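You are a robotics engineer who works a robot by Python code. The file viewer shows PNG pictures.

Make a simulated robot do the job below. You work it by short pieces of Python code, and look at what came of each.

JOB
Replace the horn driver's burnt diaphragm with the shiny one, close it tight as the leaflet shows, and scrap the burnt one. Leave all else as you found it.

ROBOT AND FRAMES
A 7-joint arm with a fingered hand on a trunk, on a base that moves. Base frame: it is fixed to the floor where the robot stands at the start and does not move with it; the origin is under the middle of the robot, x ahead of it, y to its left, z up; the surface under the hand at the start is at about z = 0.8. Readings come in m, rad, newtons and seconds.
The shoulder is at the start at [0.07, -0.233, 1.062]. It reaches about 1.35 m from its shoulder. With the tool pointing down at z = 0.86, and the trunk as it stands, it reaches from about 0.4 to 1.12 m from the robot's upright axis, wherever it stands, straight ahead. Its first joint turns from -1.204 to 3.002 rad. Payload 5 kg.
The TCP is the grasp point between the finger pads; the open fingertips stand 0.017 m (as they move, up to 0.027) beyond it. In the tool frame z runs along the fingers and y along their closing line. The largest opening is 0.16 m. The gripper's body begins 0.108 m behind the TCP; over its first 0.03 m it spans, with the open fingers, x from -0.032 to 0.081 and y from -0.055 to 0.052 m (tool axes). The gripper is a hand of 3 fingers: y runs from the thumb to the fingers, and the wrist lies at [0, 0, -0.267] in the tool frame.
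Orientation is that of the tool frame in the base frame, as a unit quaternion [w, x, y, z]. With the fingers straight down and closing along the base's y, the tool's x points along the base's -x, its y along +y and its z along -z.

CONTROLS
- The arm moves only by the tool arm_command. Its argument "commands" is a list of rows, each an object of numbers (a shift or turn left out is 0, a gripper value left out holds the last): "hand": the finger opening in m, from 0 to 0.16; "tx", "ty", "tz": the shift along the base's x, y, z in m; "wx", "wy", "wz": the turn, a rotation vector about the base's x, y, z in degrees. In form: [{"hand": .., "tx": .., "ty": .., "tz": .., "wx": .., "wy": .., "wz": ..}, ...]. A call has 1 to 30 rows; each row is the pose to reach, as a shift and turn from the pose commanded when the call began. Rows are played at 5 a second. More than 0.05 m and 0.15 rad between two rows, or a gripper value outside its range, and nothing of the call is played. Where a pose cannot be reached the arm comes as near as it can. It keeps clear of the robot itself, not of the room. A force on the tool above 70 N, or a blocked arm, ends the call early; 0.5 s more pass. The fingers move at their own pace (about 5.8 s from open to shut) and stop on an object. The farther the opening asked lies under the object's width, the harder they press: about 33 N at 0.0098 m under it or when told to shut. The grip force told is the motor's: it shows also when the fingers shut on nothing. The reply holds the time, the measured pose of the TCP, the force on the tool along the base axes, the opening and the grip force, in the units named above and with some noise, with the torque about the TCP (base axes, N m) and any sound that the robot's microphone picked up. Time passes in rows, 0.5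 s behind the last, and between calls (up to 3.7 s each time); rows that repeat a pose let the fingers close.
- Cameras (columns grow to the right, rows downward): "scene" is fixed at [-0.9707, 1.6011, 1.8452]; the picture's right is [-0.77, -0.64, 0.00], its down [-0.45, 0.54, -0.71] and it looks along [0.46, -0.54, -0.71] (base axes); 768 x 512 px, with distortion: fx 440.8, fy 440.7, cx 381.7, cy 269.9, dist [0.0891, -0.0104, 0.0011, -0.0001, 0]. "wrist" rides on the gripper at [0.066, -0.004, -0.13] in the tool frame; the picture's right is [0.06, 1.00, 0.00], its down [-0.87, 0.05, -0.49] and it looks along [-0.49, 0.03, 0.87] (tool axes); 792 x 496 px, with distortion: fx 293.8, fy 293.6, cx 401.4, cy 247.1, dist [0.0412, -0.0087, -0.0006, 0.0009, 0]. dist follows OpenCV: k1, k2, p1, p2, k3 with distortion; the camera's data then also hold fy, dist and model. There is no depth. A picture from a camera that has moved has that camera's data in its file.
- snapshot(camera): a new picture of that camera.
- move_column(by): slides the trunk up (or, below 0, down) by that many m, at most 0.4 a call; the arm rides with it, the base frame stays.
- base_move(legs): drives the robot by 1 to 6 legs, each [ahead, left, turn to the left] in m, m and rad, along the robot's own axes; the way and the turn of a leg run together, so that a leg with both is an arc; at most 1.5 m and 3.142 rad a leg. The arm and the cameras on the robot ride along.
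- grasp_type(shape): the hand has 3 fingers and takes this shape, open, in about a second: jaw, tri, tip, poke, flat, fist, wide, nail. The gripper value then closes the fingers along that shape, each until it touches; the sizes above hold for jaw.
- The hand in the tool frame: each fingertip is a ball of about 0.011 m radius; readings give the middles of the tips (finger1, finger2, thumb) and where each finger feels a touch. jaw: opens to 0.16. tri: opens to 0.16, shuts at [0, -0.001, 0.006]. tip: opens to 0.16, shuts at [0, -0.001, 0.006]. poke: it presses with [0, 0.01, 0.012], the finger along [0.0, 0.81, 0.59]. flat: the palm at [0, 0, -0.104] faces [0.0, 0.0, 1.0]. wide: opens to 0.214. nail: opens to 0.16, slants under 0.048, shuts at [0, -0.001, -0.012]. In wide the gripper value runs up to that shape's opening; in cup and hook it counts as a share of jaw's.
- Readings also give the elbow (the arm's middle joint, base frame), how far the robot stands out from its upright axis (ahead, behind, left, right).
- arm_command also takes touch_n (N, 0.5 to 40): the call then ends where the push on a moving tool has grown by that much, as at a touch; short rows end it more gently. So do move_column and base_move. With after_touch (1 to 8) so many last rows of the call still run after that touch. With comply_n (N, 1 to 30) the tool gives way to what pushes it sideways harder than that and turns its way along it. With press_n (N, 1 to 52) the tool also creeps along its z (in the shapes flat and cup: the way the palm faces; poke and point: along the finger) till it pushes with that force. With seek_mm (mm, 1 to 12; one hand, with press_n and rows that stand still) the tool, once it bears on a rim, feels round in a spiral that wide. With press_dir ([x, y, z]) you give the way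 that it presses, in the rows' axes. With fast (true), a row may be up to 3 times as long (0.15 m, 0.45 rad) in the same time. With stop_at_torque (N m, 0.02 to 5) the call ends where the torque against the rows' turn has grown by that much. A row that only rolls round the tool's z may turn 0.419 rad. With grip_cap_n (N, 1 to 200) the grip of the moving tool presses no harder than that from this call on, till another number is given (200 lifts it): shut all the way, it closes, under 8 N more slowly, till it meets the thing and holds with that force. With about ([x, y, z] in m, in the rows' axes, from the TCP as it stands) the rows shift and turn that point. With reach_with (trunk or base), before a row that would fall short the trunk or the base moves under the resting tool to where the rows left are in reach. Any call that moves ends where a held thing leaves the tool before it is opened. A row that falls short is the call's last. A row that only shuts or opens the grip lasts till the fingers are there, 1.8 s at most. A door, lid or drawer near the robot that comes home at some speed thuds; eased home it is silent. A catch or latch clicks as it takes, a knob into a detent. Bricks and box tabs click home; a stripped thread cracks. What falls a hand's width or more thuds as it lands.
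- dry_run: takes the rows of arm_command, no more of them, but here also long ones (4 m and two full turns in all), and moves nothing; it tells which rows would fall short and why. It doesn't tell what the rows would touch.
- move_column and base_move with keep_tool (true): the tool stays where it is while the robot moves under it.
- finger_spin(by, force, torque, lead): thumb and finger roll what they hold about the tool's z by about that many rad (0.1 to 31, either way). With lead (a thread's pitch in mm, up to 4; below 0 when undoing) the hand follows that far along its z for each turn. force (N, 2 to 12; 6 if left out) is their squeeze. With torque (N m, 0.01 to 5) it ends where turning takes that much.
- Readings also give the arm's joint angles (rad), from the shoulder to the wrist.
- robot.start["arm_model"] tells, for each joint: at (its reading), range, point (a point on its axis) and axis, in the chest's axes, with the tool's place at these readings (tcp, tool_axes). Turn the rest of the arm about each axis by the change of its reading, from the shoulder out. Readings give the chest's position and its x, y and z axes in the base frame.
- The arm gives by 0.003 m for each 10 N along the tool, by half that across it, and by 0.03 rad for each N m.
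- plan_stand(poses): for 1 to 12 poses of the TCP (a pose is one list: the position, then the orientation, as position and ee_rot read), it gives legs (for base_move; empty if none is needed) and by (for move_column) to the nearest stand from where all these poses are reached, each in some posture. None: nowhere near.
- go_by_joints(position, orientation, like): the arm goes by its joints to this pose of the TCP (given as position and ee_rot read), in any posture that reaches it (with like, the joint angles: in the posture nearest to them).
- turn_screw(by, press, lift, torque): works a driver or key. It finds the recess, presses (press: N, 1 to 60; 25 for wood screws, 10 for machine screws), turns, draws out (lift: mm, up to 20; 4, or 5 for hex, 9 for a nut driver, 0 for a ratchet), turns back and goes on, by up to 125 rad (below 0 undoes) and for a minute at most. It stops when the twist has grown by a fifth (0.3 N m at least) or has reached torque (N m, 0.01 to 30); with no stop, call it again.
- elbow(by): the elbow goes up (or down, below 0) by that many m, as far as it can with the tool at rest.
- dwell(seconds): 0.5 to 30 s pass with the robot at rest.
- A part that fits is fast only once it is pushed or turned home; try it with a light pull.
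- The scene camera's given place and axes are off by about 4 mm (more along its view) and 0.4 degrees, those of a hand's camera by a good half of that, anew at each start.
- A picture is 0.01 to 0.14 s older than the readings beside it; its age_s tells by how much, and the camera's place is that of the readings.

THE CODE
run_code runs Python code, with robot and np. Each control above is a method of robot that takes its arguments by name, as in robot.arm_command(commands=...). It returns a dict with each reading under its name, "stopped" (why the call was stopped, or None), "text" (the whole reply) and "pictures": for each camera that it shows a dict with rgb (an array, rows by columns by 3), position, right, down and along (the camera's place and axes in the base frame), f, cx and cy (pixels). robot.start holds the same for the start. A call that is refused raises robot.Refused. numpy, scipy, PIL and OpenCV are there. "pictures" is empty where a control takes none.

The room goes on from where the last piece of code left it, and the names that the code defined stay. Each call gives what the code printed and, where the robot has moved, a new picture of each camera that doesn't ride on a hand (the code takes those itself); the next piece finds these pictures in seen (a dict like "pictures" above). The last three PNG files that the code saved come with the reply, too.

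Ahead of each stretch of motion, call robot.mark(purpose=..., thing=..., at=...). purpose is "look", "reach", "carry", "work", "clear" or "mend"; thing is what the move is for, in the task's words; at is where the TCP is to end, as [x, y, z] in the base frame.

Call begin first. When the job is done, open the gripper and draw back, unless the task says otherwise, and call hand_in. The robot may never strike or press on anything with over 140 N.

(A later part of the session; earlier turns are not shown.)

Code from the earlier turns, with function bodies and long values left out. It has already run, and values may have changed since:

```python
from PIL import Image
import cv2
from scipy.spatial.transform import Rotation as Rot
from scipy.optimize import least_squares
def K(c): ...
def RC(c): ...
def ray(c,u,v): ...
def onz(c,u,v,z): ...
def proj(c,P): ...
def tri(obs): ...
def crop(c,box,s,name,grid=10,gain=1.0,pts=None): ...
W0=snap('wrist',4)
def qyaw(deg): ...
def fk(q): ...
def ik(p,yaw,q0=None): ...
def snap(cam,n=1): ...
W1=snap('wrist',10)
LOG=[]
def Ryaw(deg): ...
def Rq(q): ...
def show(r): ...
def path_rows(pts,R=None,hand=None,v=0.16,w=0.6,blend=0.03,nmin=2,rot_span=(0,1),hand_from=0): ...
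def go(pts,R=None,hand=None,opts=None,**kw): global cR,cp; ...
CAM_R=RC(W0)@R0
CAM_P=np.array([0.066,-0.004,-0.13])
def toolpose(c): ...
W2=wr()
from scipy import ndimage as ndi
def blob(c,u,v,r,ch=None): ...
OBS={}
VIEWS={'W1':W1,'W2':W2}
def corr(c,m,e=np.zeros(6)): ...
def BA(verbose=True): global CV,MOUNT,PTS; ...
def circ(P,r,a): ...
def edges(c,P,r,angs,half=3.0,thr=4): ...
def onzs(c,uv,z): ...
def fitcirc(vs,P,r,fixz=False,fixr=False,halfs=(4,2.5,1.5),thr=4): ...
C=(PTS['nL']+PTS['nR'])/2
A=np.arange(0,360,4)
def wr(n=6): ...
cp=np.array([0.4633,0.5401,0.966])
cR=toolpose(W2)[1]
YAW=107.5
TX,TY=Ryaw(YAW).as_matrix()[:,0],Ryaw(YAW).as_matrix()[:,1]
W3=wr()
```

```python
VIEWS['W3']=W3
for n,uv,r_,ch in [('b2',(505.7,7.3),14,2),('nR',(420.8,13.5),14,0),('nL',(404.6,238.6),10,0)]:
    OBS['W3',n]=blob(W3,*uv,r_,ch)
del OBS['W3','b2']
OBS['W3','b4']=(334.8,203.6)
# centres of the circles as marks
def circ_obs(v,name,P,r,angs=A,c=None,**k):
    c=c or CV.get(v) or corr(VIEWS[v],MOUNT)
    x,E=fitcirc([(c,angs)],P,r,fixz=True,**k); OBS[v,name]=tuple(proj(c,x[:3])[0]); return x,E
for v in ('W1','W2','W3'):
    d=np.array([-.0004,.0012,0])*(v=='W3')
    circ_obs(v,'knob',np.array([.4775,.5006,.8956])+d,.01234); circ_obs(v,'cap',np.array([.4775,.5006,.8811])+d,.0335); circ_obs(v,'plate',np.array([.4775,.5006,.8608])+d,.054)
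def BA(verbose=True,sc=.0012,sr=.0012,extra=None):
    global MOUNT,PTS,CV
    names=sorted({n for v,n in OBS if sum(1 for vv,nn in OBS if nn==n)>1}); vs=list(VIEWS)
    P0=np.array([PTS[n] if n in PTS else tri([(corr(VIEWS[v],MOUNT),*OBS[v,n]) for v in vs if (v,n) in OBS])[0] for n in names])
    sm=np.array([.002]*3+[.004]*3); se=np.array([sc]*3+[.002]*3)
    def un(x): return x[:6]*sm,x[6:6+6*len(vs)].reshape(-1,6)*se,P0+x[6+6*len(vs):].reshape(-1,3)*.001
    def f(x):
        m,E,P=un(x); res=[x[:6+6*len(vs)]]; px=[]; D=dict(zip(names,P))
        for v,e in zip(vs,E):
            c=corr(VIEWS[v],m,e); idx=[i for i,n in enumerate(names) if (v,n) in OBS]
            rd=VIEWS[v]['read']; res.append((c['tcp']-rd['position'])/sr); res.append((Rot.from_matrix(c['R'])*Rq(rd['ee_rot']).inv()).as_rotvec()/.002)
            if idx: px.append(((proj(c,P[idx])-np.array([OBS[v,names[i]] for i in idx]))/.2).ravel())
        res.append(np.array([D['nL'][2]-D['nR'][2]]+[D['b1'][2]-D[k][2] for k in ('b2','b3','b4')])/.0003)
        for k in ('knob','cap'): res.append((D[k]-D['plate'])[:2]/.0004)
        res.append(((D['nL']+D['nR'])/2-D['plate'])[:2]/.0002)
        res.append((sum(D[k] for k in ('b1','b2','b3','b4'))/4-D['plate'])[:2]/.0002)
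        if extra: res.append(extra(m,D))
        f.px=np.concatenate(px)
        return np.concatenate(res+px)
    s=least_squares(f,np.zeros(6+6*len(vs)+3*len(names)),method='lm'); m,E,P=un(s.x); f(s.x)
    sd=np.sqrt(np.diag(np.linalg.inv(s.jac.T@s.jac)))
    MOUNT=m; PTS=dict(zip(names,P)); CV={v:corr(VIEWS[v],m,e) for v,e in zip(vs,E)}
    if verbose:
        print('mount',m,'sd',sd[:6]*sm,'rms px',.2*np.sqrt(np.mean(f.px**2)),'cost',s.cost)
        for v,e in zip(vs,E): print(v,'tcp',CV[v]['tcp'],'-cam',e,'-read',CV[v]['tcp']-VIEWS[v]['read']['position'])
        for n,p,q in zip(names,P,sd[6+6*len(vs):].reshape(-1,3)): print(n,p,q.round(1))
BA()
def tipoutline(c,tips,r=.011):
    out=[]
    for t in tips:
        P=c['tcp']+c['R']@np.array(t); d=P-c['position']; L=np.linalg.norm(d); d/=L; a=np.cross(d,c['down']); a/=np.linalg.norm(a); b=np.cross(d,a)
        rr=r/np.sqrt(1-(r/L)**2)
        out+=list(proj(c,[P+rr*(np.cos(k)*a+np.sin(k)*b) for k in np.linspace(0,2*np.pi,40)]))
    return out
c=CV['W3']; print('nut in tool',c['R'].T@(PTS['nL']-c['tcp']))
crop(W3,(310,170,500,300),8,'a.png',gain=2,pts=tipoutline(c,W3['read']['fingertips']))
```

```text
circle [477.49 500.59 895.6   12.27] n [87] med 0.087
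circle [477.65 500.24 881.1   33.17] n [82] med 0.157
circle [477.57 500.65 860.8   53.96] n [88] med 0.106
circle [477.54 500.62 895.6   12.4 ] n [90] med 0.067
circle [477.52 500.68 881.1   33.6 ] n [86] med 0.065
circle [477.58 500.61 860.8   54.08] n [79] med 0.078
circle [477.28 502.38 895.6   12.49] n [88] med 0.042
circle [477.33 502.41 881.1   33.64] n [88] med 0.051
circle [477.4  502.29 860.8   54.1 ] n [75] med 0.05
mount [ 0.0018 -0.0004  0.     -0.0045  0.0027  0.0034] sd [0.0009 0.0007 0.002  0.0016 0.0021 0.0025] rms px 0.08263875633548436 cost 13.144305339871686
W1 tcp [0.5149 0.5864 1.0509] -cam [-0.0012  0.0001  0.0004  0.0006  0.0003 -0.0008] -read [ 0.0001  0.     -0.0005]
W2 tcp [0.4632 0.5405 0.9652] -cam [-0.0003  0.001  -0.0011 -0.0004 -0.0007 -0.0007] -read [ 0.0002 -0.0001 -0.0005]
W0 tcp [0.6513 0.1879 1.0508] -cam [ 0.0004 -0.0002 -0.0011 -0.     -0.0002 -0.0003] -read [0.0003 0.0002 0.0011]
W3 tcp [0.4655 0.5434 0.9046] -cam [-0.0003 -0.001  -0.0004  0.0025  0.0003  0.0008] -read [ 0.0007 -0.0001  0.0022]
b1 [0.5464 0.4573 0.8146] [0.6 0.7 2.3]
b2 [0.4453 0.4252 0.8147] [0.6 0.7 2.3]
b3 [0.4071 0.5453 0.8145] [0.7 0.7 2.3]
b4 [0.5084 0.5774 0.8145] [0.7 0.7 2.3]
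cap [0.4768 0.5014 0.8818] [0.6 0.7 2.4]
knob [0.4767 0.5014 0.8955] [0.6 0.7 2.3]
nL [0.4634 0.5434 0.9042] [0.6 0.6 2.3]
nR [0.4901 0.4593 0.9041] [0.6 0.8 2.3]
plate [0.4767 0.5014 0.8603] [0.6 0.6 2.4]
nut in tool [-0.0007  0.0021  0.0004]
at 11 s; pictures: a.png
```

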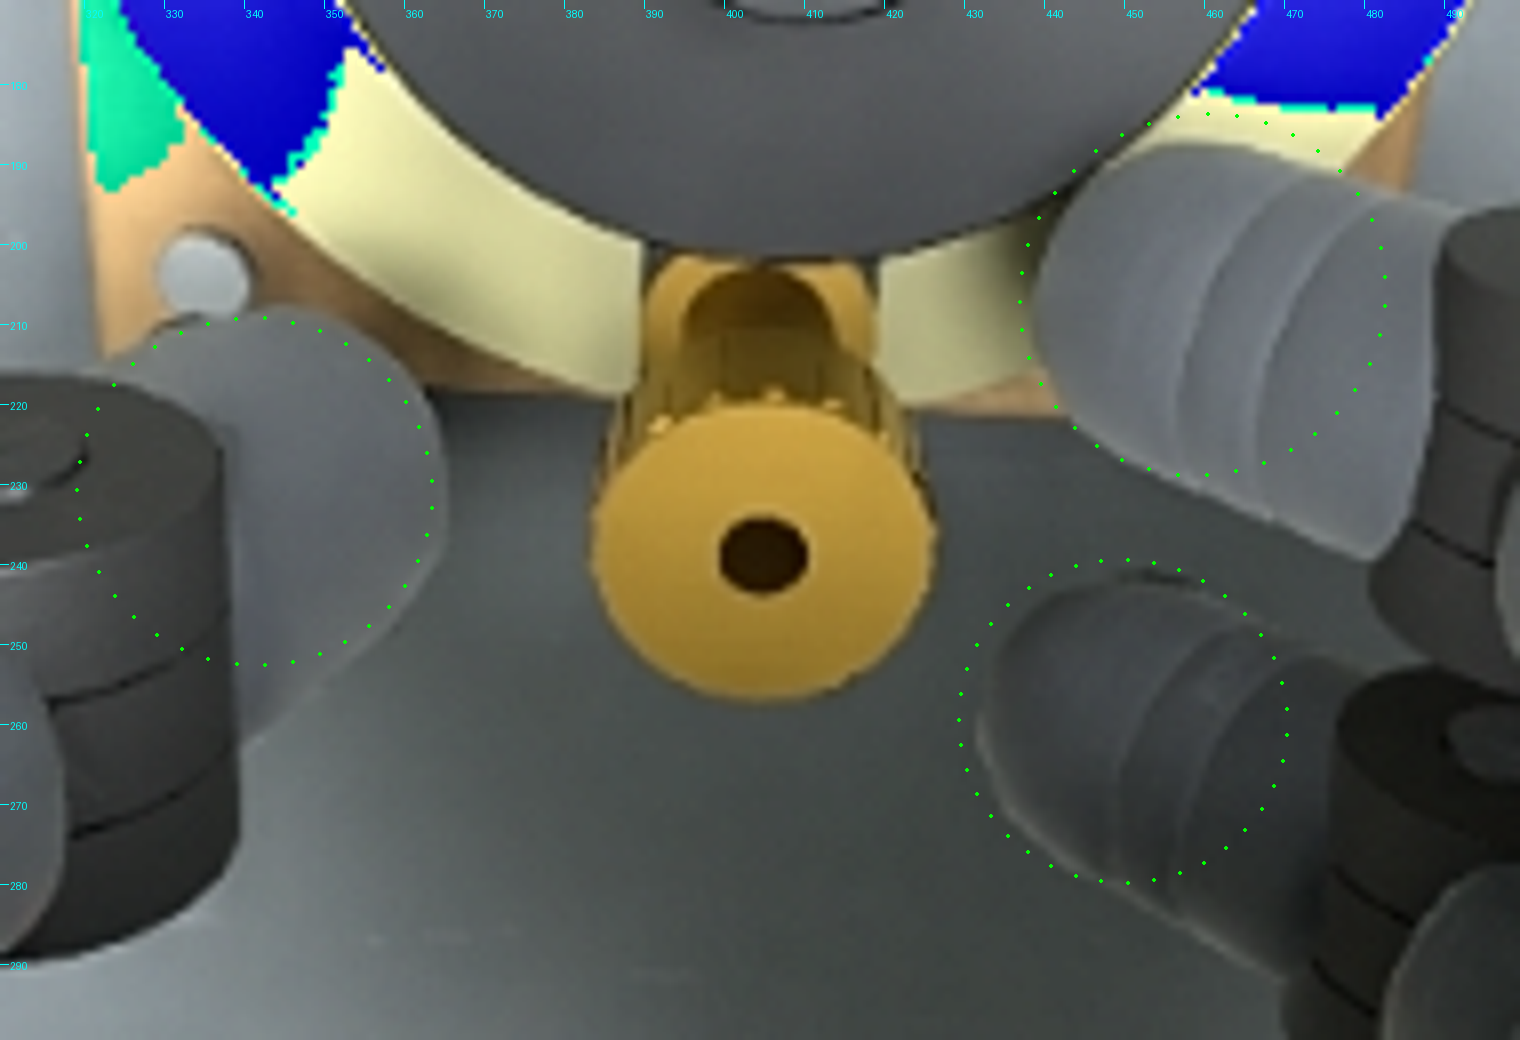

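```python
robot.mark(purpose='work',thing='unscrew left brass thumb nut',at=[0.465,0.543,0.915])
r=robot.finger_spin(by=-12.6,force=10,lead=-1.0); show(r)
W4=wr()
crop(W4,(250,0,560,320),4,'a.png',gain=1.3)
```

```text
t: 63.5
position: [0.4622, 0.5422, 0.9083]
ee_rot: [-0.005, 0.818, -0.575, 0.001]
force: [0.0, 0.4, -0.1]
mean force: [-0.29, 0.06, -0.43]
moment: [-0.01, 0.0, 0.0]
width: 0.0178
grip_force: 0.1
fingertips: [[0.0151, 0.0195, 0.0074], [-0.0154, 0.0182, 0.0056], [-0.0001, -0.0222, 0.0052]]
joint angles: [2.046, 0.162, -1.665, 1.913, -1.388, 0.419, -0.152]
fingers rolled: -12.601
strokes: 6
stopped: None
cam tcp [0.4648 0.5439 0.9076] -cmd [-0.0005  0.001   0.0026] -read [ 0.0026  0.0017 -0.0007] rot [ 0.4142 -0.6405  2.4198]
at 64 s; pictures: scene, a.png
```

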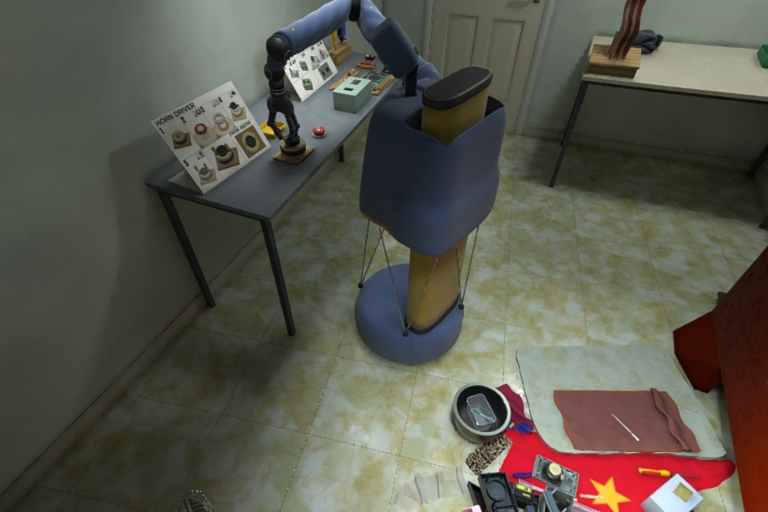

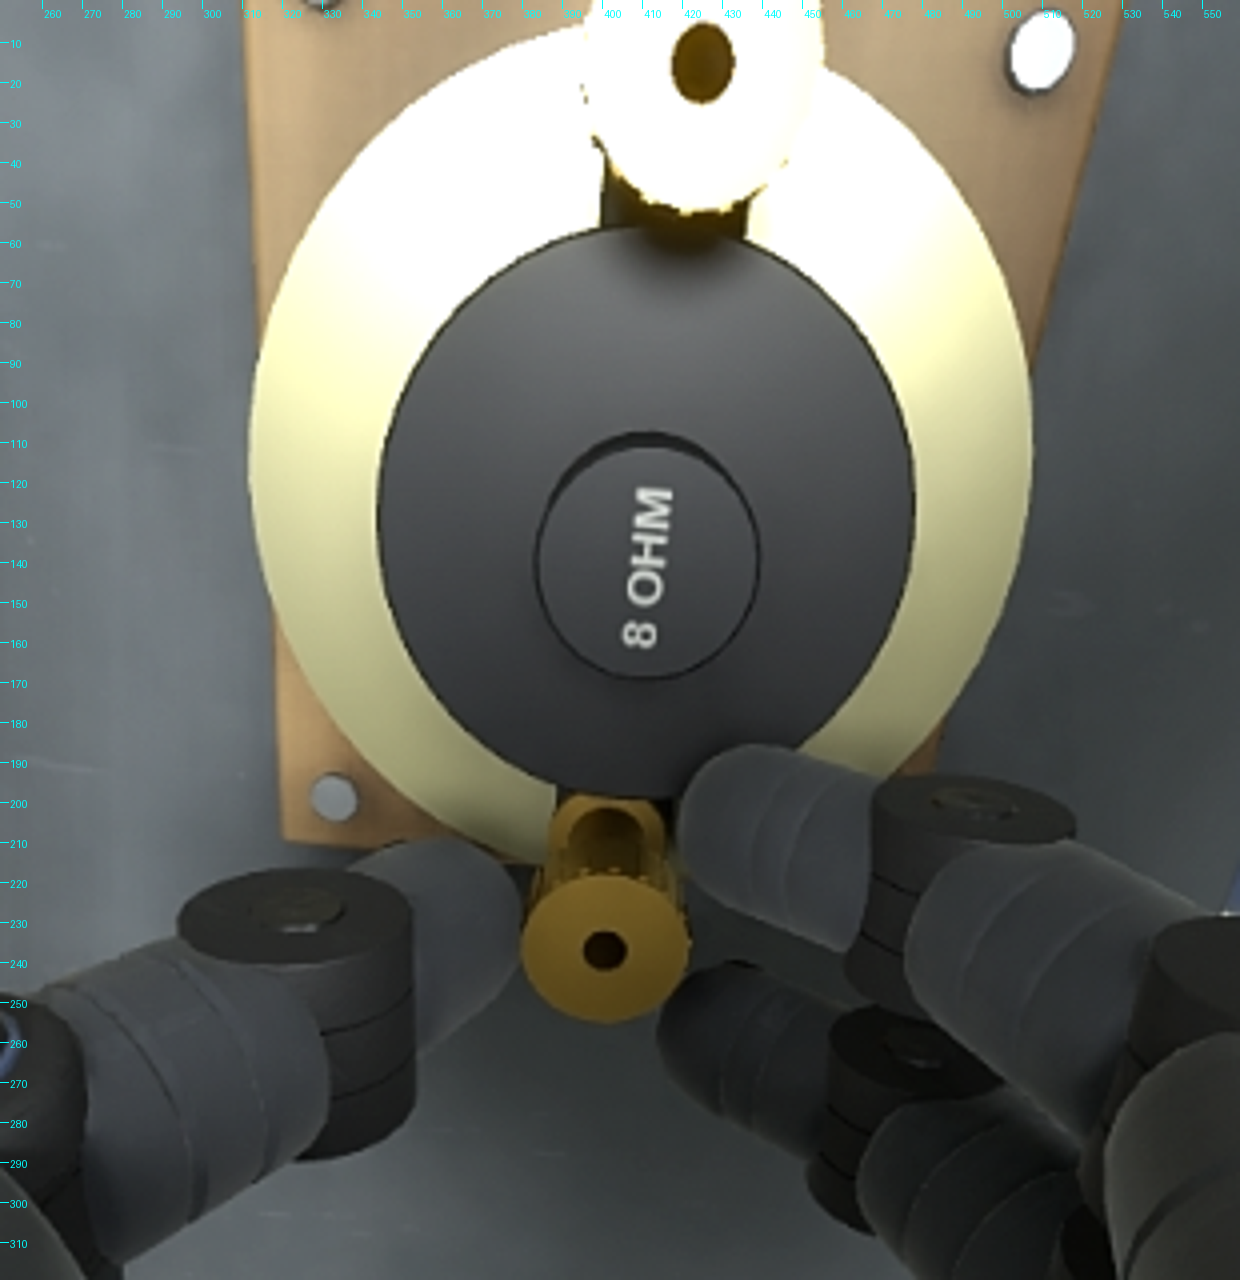

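```python
MODEL={}
for k,r_ in [('plate',.054),('cap',.0335),('knob',.0124),('b1',.004),('b2',.004),('b3',.004),('b4',.004),('nR',.0028),('nL',.0028)]:
    x,E=fitcirc([(CV['W2'],A)],PTS[k],r_,fixz=True,halfs=(2,1.5)); MODEL[k]=(PTS[k].copy(),x[3])
def locate(c,keys,halfs=(6,3,1.5,1.5),name=None):
    rd=c['read']; p,R=toolpose(c)
    e=np.r_[(np.array(rd['position'])-p)/2,(Rq(rd['ee_rot'])*R.inv()).as_rotvec()/2]; e0=e.copy(); se=np.array([.001]*3+[.0013]*3)
    for h in halfs:
        cc=corr(c,MOUNT,e); E={}
        for k in keys:
            P,r_=MODEL[k]
            if h>3 and r_<.006: continue
            ee=edges(cc,P,r_,np.arange(0,360,3 if r_>.02 else 12,dtype=float),h)
            if len(ee)>3: E[k]=ee
        def f(x):
            cc=corr(c,MOUNT,e0+x*se)
            d=np.concatenate([(np.linalg.norm(onzs(cc,ee,MODEL[k][0][2])[:,:2]-MODEL[k][0][:2],axis=1)-MODEL[k][1])/.00025 for k,ee in E.items()])
            return np.r_[x,np.sign(d)*np.sqrt(np.log1p(d*d))]
        s=least_squares(f,(e-e0)/se); e=e0+s.x*se
    cc=corr(c,MOUNT,e); Rr=Rot.from_matrix(cc['R'])
    print('located tcp',cc['tcp'],'-cmd',cc['tcp']-c['cp'],'-read',cc['tcp']-rd['position'],'rot-cmd',np.degrees((Rr*c['cR'].inv()).as_rotvec()),'med mm',(np.median(abs(s.fun[6:]))*.25).round(3),{k:len(v) for k,v in E.items()})
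    return cc
def on_axis(c,uv,P):
    o,d=ray(c,*uv); t=np.dot(P[:2]-o[:2],d[:2])/np.dot(d[:2],d[:2]); return o+t*d
def intool(c,P): return c['R'].T@(np.array(P)[:3]-c['tcp'])
c3=locate(W3,['plate','cap','knob','b2','b4','nR']); c4=locate(W4,['plate','cap','knob','b2','b4','nR'])
print(on_axis(c3,OBS['W3','nL'],PTS['nL']))
p=on_axis(c4,blob(W4,400.5,237,10,0),PTS['nL']); print(p,intool(c4,p))
```

```text
circle [476.73 501.41 860.28  53.96] n [79] med 0.075
circle [476.75 501.4  881.83  33.32] n [87] med 0.057
circle [476.74 501.46 895.48  12.34] n [90] med 0.056
circle [546.39 457.43 814.6    4.37] n [90] med 0.042
circle [445.21 425.32 814.68   4.4 ] n [90] med 0.065
circle [407.13 545.38 814.52   4.58] n [90] med 0.102
circle [508.15 577.58 814.48   4.22] n [90] med 0.083
circle [490.02 459.55 904.06   2.76] n [90] med 0.054
circle [463.41 543.38 904.17   2.72] n [90] med 0.062
located tcp [0.4656 0.5435 0.9043] -cmd [ 0.0003  0.0006 -0.0007] -read [ 0.0008 -0.      0.0019] rot-cmd [-0.0931 -0.2693 -0.0255] med mm 0.057 {'plate': 98, 'cap': 111, 'knob': 30, 'b2': 20, 'b4': 29, 'nR': 27}
located tcp [0.4638 0.5435 0.9072] -cmd [-0.0014  0.0006  0.0022] -read [ 0.0016  0.0013 -0.0011] rot-cmd [ 0.1561 -0.4762  2.3531] med mm 0.138 {'plate': 98, 'cap': 110, 'knob': 30, 'b2': 26, 'b4': 30, 'nR': 16}
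[0.4634 0.5434 0.9041]
[0.4638 0.5436 0.9062] [-0.0001  0.      0.001 ]
at 64 s; pictures: none, as the robot has not moved
```

```python
r=robot.finger_spin(by=-31,force=8,lead=-1.0); show(r)
W5=wr()
c5=locate(W5,['plate','cap','knob','b2','b4','nR'])
crop(W5,(250,0,560,320),4,'a.png',gain=1.3)
```

```text
t: 132.5
position: [0.4627, 0.541, 0.908]
ee_rot: [-0.006, 0.766, 0.643, -0.001]
force: [-3.4, 2.5, -0.2]
mean force: [-0.74, 0.41, -0.08]
moment: [0.02, 0.02, -0.01]
width: 0.0105
grip_force: 0.0
fingertips: [[0.0155, 0.0164, 0.0064], [-0.0154, 0.013, 0.0063], [0.0, -0.0192, 0.0056]]
touch: [-, -, [0.0018, -0.0094, 0.0049]]
joint angles: [2.168, 0.147, -1.815, 1.923, -1.208, 0.504, -2.749]
fingers rolled: -11.013
strokes: 9
stopped: None
cam tcp [0.4626 0.5413 0.9081] -cmd [-0.0026 -0.0016  0.0031] -read [-0.0001  0.0003  0.0001] rot [  0.9616  -0.4414 152.7888]
located tcp [0.4628 0.5418 0.9076] -cmd [-0.0024 -0.0011  0.0026] -read [ 0.0001  0.0008 -0.0004] rot-cmd [  0.8945  -0.3179 152.578 ] med mm 0.139 {'plate': 60, 'cap': 83, 'knob': 15, 'b2': 10, 'b4': 30, 'nR': 30}
at 132 s; pictures: scene, a.png
```

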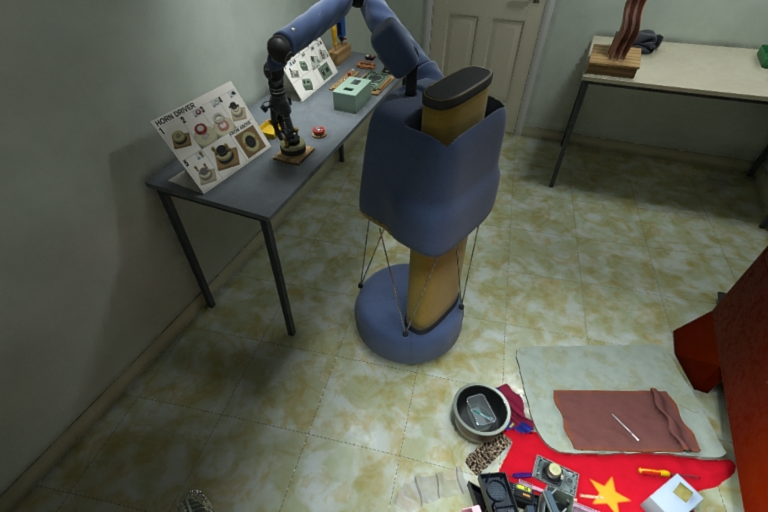

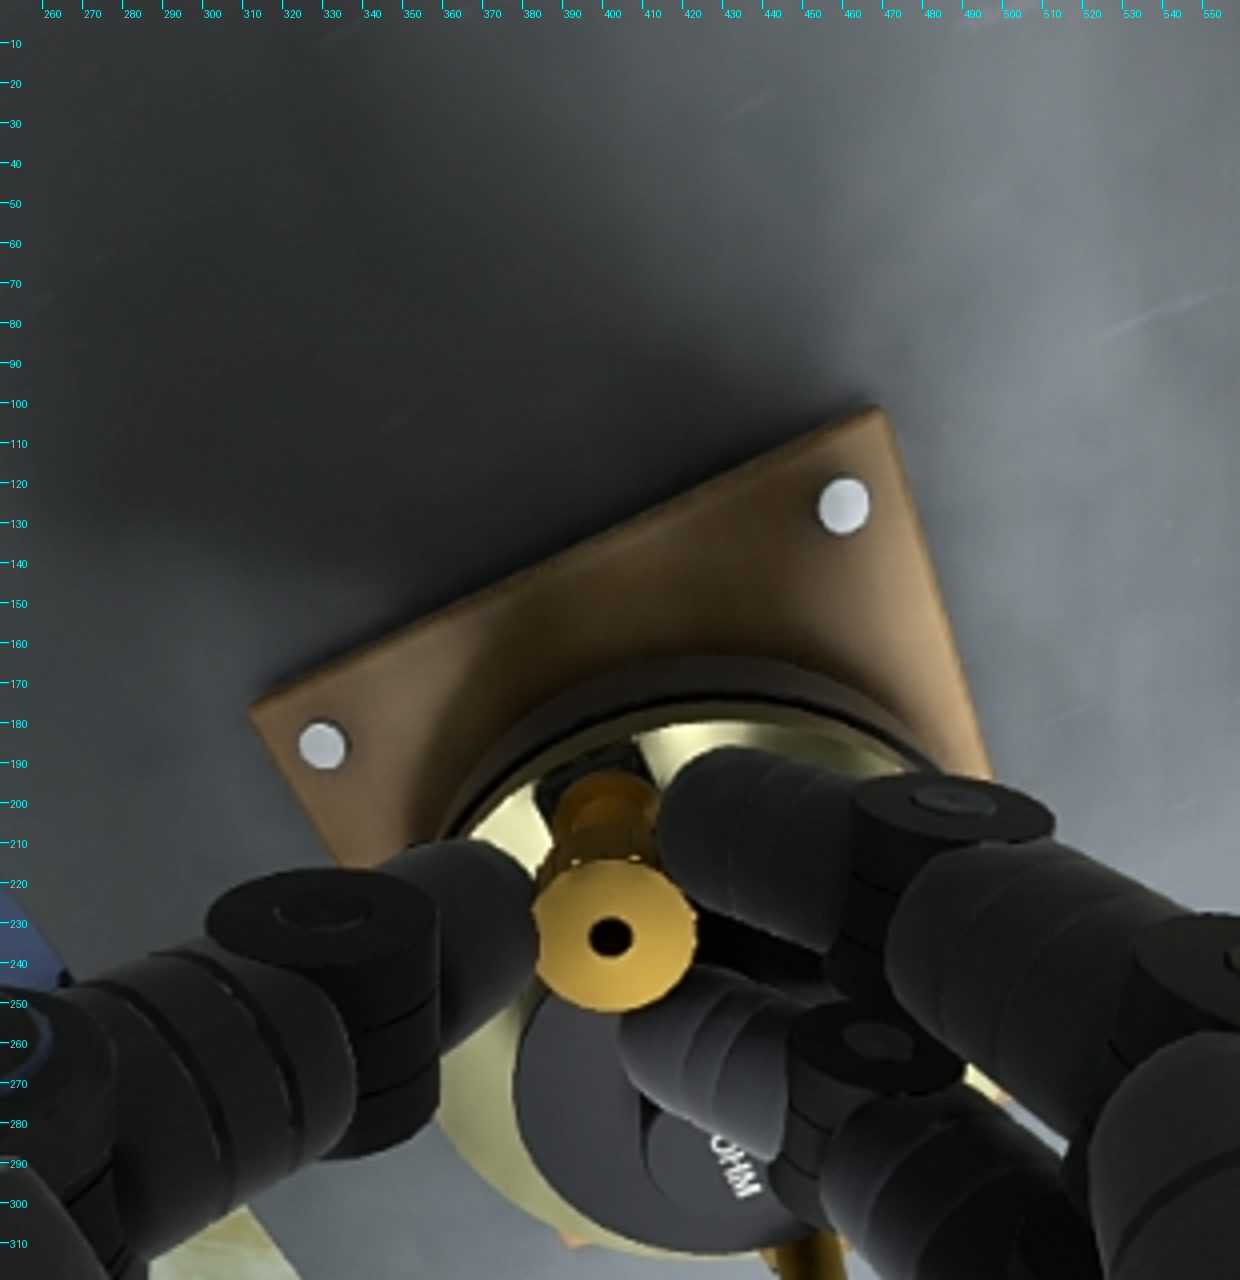

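```python
print(LOG[-1]['text']); print(LOG[-1].keys())
VIEWS['W5']=W5; VIEWS['W4']=W4
for v,c,ks in (('W5',c5,['b3','b4','nR']),('W4',c4,['b2','b4','nR'])):
    for k in ks:
        uv=proj(c,PTS[k])[0]; OBS[v,k]=blob(VIEWS[v],*uv,14 if uv[1]<50 else 11 if k[0]=='b' else 7,2 if k[0]=='b' else 0); print(k,uv,OBS[v,k])
for k in ('knob','cap','plate'): circ_obs('W4',k,*MODEL[k],c=c4)
BA()
c5=CV['W5']
p=on_axis(c5,blob(W5,402,233.5,10,0),PTS['nL']); print(p,intool(c5,p))
Image.fromarray(W5['rgb']).resize((1584,992),Image.LANCZOS).save('a.png')
crop(W5,(320,160,500,300),8,'b.png',gain=2.0,pts=tipoutline(c5,W5['read']['fingertips']))
```

```text
t: 132.5
position: [0.4627, 0.541, 0.908]
ee_rot: [-0.006, 0.766, 0.643, -0.001]
force: [-3.4, 2.5, -0.2]
mean force: [-0.74, 0.41, -0.08]
moment: [0.02, 0.02, -0.01]
width: 0.0105
grip_force: 0.0
shape: tip
fingertips: [[0.0155, 0.0164, 0.0064], [-0.0154, 0.013, 0.0063], [0.0, -0.0192, 0.0056]]
touch: [-, -, [0.0018, -0.0094, 0.0049]]
joint angles: [2.168, 0.147, -1.815, 1.923, -1.208, 0.504, -2.749]
elbow: [0.4008, 0.1196, 1.3712]
trunk travel left (down, up): [-0.452, 0.488]
robot x, y, heading: [-0.136, 0.4006, -0.008]
stands out: [0.67, 0.28, 0.28, 0.364]
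chest position: [-0.1331, 0.3997, 1.0629]
chest axes: [[1.0, -0.0045, -0.0041], [0.0045, 1.0, 0.0014], [0.0041, -0.0014, 1.0]]
fingers rolled: -11.013
strokes: 9
dict_keys(['stopped', 'text', 't', 'position', 'ee_rot', 'force', 'mean force', 'moment', 'width', 'grip_force', 'shape', 'fingertips', 'touch', 'joint angles', 'elbow', 'trunk travel left (down, up)', 'robot x, y, heading', 'stands out', 'chest position', 'chest axes', 'fingers rolled', 'strokes', 'pictures'])
b3 [330.0796 186.2174] (330.1084015103839, 186.10621853366897)
b4 [460.5386 125.9113] (460.8012372911067, 126.00589429706673)
nR [458.4038 345.8108] (458.4976364522417, 345.80387426900586)
b2 [509.9488  12.1066] (510.1050176478651, 12.060589575765883)
b4 [333.0241 198.9947] (332.83782817233254, 199.08667115449344)
nR [426.3777  13.7827] (425.196896866679, 15.342316087683448)
circle [476.65 501.38 895.48  12.4 ] n [86] med 0.04
circle [476.7  501.18 881.83  33.3 ] n [82] med 0.04
circle [476.87 501.62 860.28  54.  ] n [74] med 0.057
mount [ 0.0021 -0.0004  0.     -0.0045  0.0022  0.0034] sd [0.0006 0.0005 0.002  0.001  0.0016 0.0024] rms px 0.1489340651984372 cost 33.57082279953913
W1 tcp [0.515  0.5863 1.051 ] -cam [-0.0011 -0.      0.0006  0.0002  0.0004 -0.0007] -read [ 0.0002 -0.0001 -0.0004]
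W2 tcp [0.4631 0.5404 0.9653] -cam [-0.0004  0.0009 -0.0009 -0.0002 -0.0005 -0.0006] -read [ 0.0001 -0.0002 -0.0004]
W0 tcp [0.6512 0.188  1.0508] -cam [ 0.0004 -0.0001 -0.001   0.0001 -0.0002 -0.0003] -read [0.0002 0.0003 0.0011]
W3 tcp [0.4654 0.5434 0.9045] -cam [-0.0004 -0.0011 -0.0005  0.0036 -0.      0.0014] -read [ 0.0006 -0.0001  0.0021]
W5 tcp [0.4627 0.5412 0.9076] -cam [ 0.     -0.     -0.0005 -0.0002 -0.0007 -0.0023] -read [-0.      0.0002 -0.0004]
W4 tcp [0.4637 0.5431 0.9081] -cam [-0.0011 -0.0007  0.0005 -0.0013  0.0022 -0.0019] -read [ 0.0015  0.0009 -0.0002]
b1 [0.5463 0.4571 0.8151] [0.5 0.5 2.2]
b2 [0.4452 0.425  0.8152] [0.5 0.5 2.2]
b3 [0.4071 0.5451 0.8149] [0.5 0.5 2.2]
b4 [0.5084 0.5772 0.815 ] [0.5 0.5 2.2]
cap [0.4767 0.501  0.8816] [0.4 0.4 2.2]
knob [0.4766 0.5011 0.8953] [0.4 0.4 2.2]
nL [0.4633 0.5432 0.9042] [0.4 0.4 2.1]
nR [0.4901 0.4591 0.9041] [0.4 0.5 2.1]
plate [0.4767 0.5012 0.8605] [0.4 0.4 2.2]
[0.4636 0.5431 0.9066] [0.002  0.0006 0.0011]
at 132 s; pictures: a.png, b.png
```

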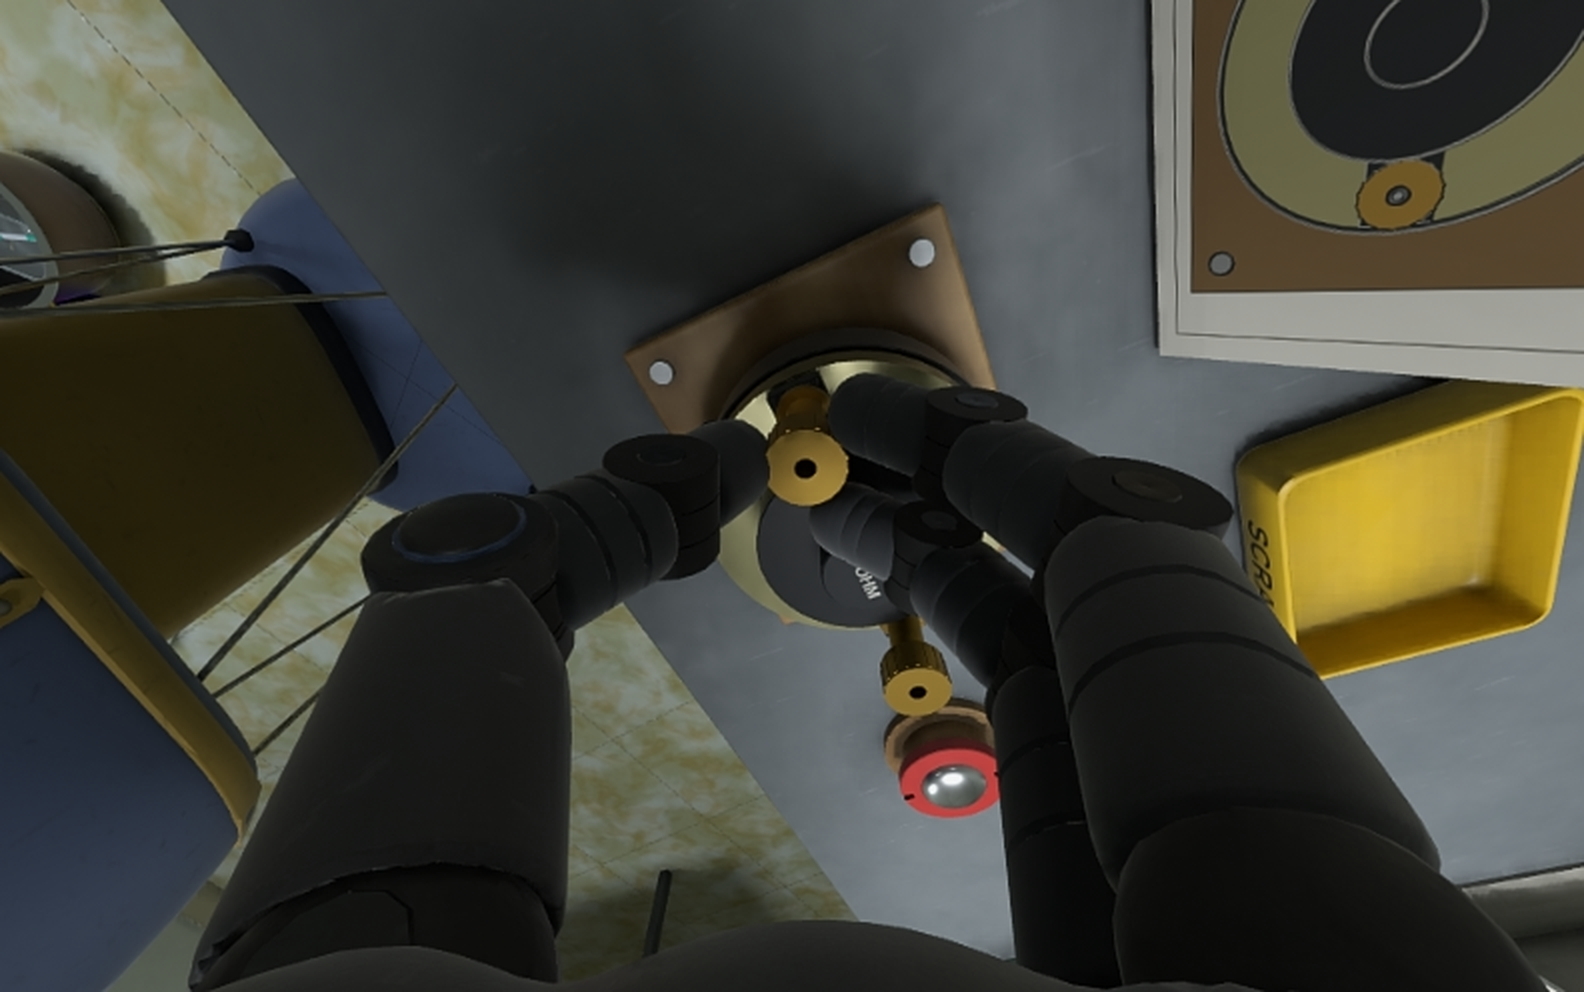

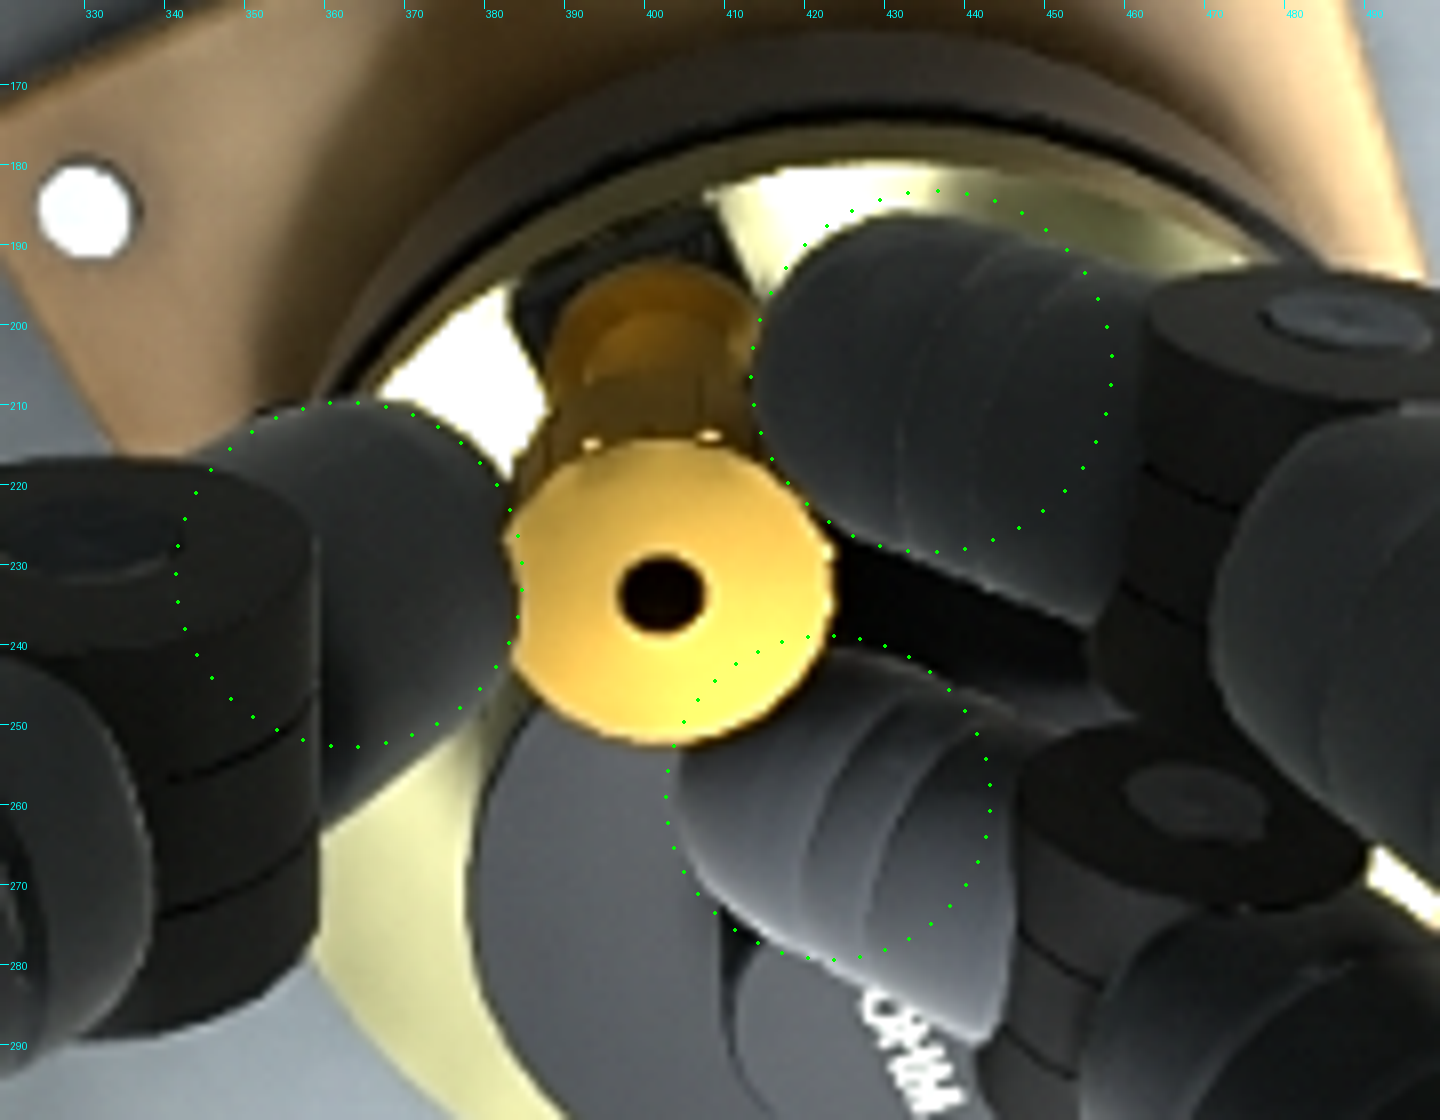

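```python
del VIEWS['W4']
for k in [k for k in OBS if k[0]=='W4']: del OBS[k]
BA(False); print(MOUNT,PTS['nL'],PTS['nR']); c5=CV['W5']
print('stud tip?',on_axis(CV['W2'],(406.3,44.9),PTS['nR']))
cp=c5['tcp'].copy(); cR=Rot.from_matrix(c5['R'])
def play(seq,**opts):
    # seq: list of (position, rotation vector [deg] from the commanded pose, hand or None)
    global cp,cR
    rows=[]
    for p,w,h in seq:
        d=np.array(p)-cp; row=dict(tx=float(d[0]),ty=float(d[1]),tz=float(d[2]),wx=float(w[0]),wy=float(w[1]),wz=float(w[2]))
        if h is not None: row['hand']=h
        rows.append(row)
    r=robot.arm_command(commands=rows,**opts)
    cp=np.array(seq[-1][0],float); cR=Rot.from_rotvec(np.radians(seq[-1][1]))*cR
    show(r); print('cmd',cp,'meas-cmd',np.array(r['position'])-cp,'rot err deg',np.degrees((Rq(r['ee_rot'])*cR.inv()).as_rotvec()))
    return r
def wv(yaw): return np.degrees((Ryaw(yaw)*cR.inv()).as_rotvec())
def ramp(a,b,step=23.):
    n=int(np.ceil(abs(b-a)/step+1)); w=np.ones(n); w[0]=w[-1]=.5
    return a+(b-a)*np.cumsum(w)/w.sum()
P=np.r_[PTS['nL'][:2],0.9098]
seq=[(cp,np.zeros(3),0.018),(P,wv(258),0.018)]+[(P,wv(y),None) for y in ramp(258,-40)]
r=play(seq)
W6=wr()
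c6=locate(W6,['plate','cap','b3','b4','nR'])
crop(W6,(230,60,560,380),4,'a.png',gain=1.3,pts=proj(c6,list(PTS.values())))
```

```text
[ 0.0019 -0.0004  0.     -0.0046  0.0027  0.0035] [0.4634 0.5432 0.9044] [0.4901 0.4592 0.9043]
stud tip? [0.49   0.4592 0.8819]
t: 136.9
position: [0.4634, 0.5435, 0.9094]
ee_rot: [0.002, 0.344, 0.939, 0.0]
force: [-0.5, -0.9, 1.4]
moment: [-0.03, -0.03, -0.02]
width: 0.0139
grip_force: 0.0
fingertips: [[0.0148, 0.0173, 0.006], [-0.0147, 0.0148, 0.0059], [0.0003, -0.0207, 0.0059]]
touch: [-, -, [-0.0018, -0.0096, 0.0052]]
joint angles: [2.136, 0.147, -1.77, 1.918, -1.271, 0.48, 2.485]
joints allow a turn about the tool's z of: [0.524, -5.76]
stopped: None
cmd [0.4634 0.5432 0.9098] meas-cmd [ 0.      0.0003 -0.0004] rot err deg [-0.0784 -0.2154 -0.2403]
cam tcp [0.4631 0.5439 0.9112] -cmd [-0.0003  0.0006  0.0014] -read [-0.0003  0.0004  0.0018] rot [ 0.0086 -0.1815 -0.1176]
located tcp [0.4628 0.5433 0.9098] -cmd [-0.0006  0.0001 -0.    ] -read [-0.0006 -0.0002  0.0004] rot-cmd [-0.0336 -0.193  -0.2357] med mm 0.183 {'plate': 76, 'cap': 65, 'b3': 30, 'b4': 8, 'nR': 30}
at 137 s; pictures: scene, a.png
```

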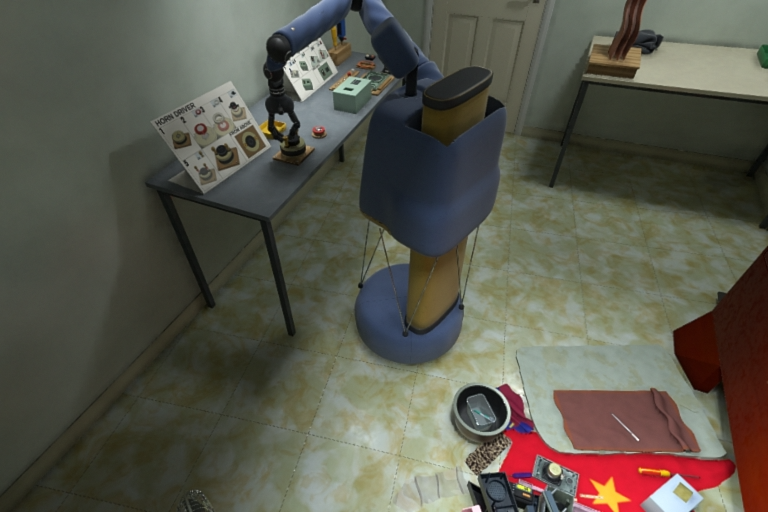

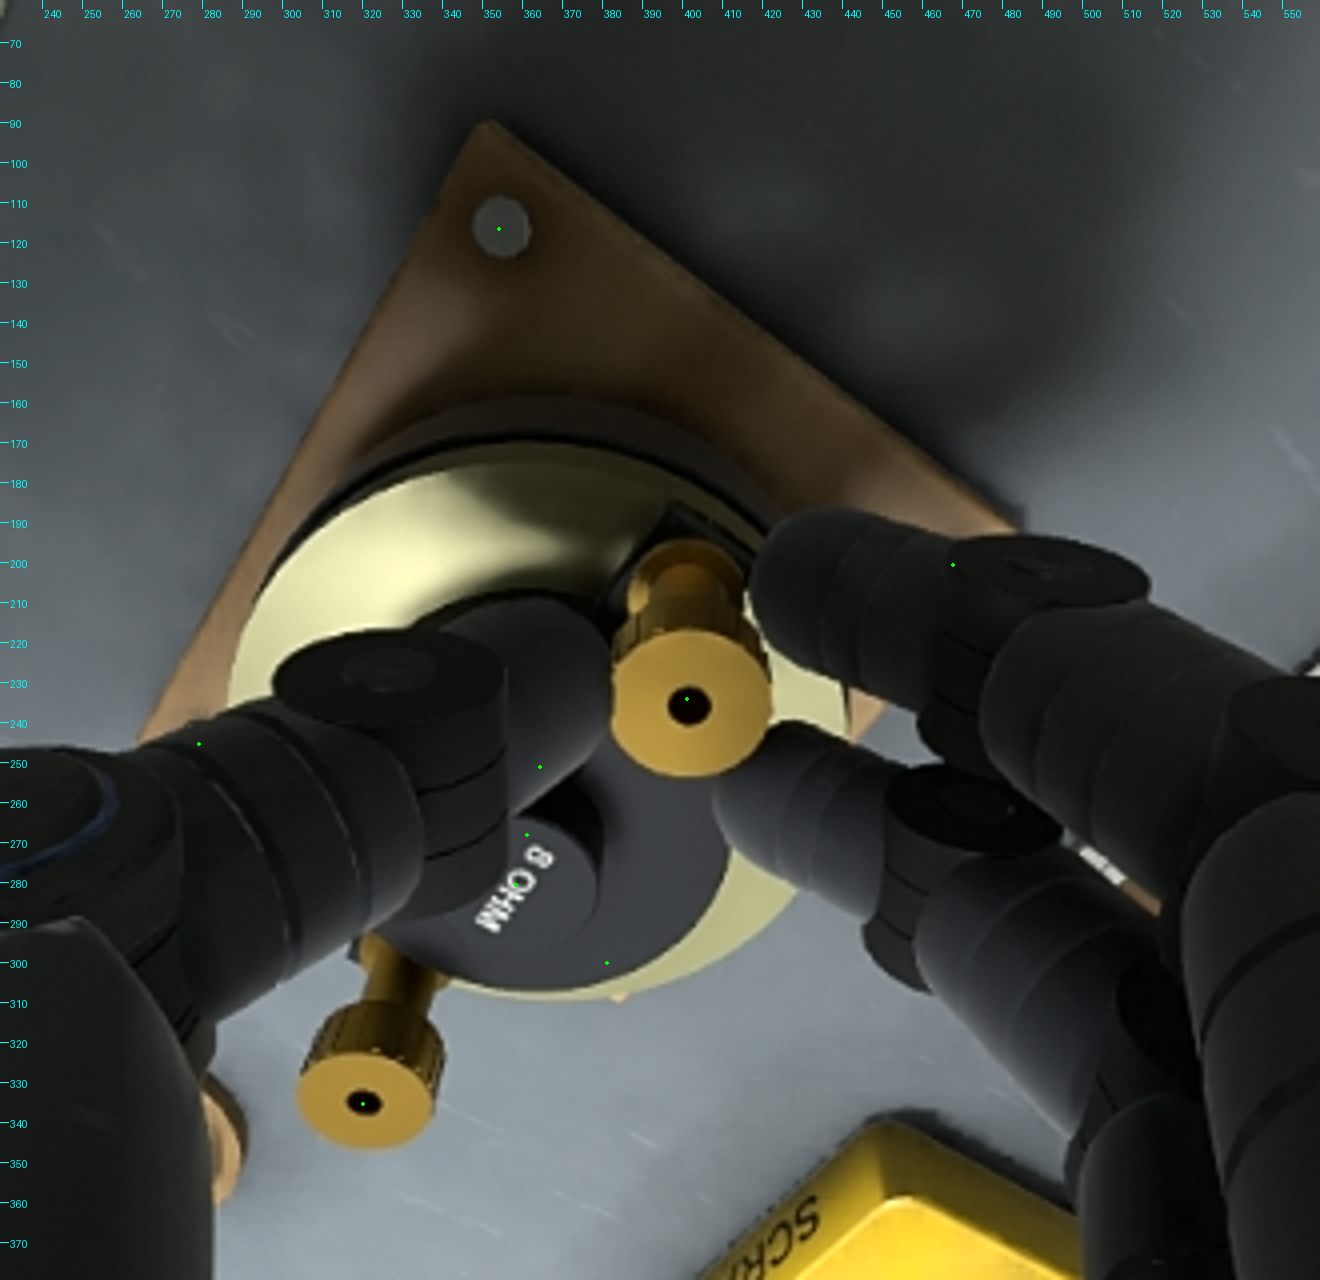

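```python
VIEWS['W6']=W6
OBS['W6','b3']=blob(W6,354.8,116,11,2); OBS['W6','nR']=blob(W6,320.3,335,7,0)
circ_obs('W6','plate',*MODEL['plate'],c=c6,angs=np.r_[170:232:2,300:352:2],fixr=True)
del OBS['W6','plate']
BA(); c6=CV['W6']
p=on_axis(c6,blob(W6,401.6,235.8,10,0),PTS['nL']); print(p,intool(c6,p))
P=cp.copy()
seq=[(P,np.zeros(3),0.0),(P+[0,0,.0004],np.zeros(3),None)]+[(P+[0,0,.0004],wv(y),None) for y in ramp(-40,258)]+[(P+[0,0,.002],wv(258),None)]*3
r=play(seq,grip_cap_n=10)
W7=wr()
c7=locate(W7,['cap','b3','b4','nR'])
crop(W7,(230,60,560,380),4,'a.png',gain=1.3,pts=proj(c7,list(PTS.values())))
```

```text
circle [476.39 503.2  860.28  53.96] n [50] med 0.402
mount [ 0.0018 -0.0006  0.     -0.0047  0.0029  0.0038] sd [0.0006 0.0005 0.002  0.0011 0.0016 0.0024] rms px 0.07755721176639854 cost 16.638744021762736
W1 tcp [0.5152 0.5865 1.051 ] -cam [-0.0009  0.0001  0.0005  0.0006  0.0003 -0.0008] -read [ 0.0004  0.0001 -0.0004]
W2 tcp [0.4631 0.5405 0.9654] -cam [-0.0004  0.001  -0.0009 -0.0003 -0.0007 -0.0008] -read [ 0.0001 -0.0001 -0.0003]
W0 tcp [0.6512 0.1881 1.0509] -cam [ 0.0004 -0.0001 -0.001   0.0002 -0.0002 -0.0003] -read [0.0002 0.0004 0.0012]
W3 tcp [0.4654 0.5434 0.9048] -cam [-0.0004 -0.001  -0.0002  0.0025  0.0002  0.0007] -read [ 0.0006 -0.0001  0.0024]
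W5 tcp [0.4629 0.5415 0.9079] -cam [ 0.0003  0.0002 -0.0003 -0.0002 -0.0008 -0.0023] -read [ 0.0002  0.0005 -0.0001]
W6 tcp [0.4629 0.5432 0.9098] -cam [-0.0001 -0.0007 -0.0013 -0.0009 -0.0001 -0.0008] -read [-0.0005 -0.0003  0.0004]
b1 [0.5464 0.4573 0.815 ] [0.5 0.5 2.2]
b2 [0.4454 0.4253 0.8151] [0.5 0.6 2.2]
b3 [0.4072 0.5453 0.8149] [0.5 0.4 2.2]
b4 [0.5085 0.5773 0.8149] [0.4 0.4 2.2]
cap [0.4768 0.5013 0.8822] [0.4 0.4 2.2]
knob [0.4768 0.5014 0.8959] [0.4 0.4 2.2]
nL [0.4635 0.5433 0.9046] [0.4 0.4 2.1]
nR [0.4901 0.4593 0.9045] [0.4 0.5 2.1]
plate [0.4768 0.5014 0.8607] [0.4 0.4 2.2]
[0.4634 0.5433 0.907 ] [-0.0003  0.0004  0.0029]
t: 141.8
position: [0.4627, 0.5419, 0.9096]
ee_rot: [0.003, 0.777, 0.63, 0.002]
force: [-0.9, 2.7, -5.0]
mean force: [-1.79, 1.72, -3.19]
moment: [0.02, 0.02, -0.02]
width: 0.0097
grip_force: 9.7
fingertips: [[0.0147, 0.0124, 0.0054], [-0.015, 0.0097, 0.0059], [-0.0001, -0.0205, 0.0053]]
touch: [[0.0095, 0.0058, 0.0052], [-0.0077, 0.0052, 0.006], [-0.0021, -0.0106, 0.0052]]
joint angles: [2.546, -0.03, -2.26, 1.967, -0.565, 0.661, -2.515]
joints allow a turn about the tool's z of: [5.76, -0.524]
stopped: None
cmd [0.4634 0.5432 0.9118] meas-cmd [-0.0007 -0.0013 -0.0022] rot err deg [-0.1229 -0.3943  0.071 ]
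cam tcp [0.4637 0.543  0.9102] -cmd [ 0.0003 -0.0002 -0.0016] -read [0.001  0.0011 0.0006] rot [-0.0428 -0.3565  0.0503]
located tcp [0.4634 0.5432 0.9103] -cmd [ 0.     -0.     -0.0015] -read [0.0007 0.0013 0.0007] rot-cmd [-0.0561 -0.305   0.0697] med mm 0.129 {'cap': 70, 'b3': 30, 'b4': 30, 'nR': 30}
at 142 s; pictures: scene, a.png
```

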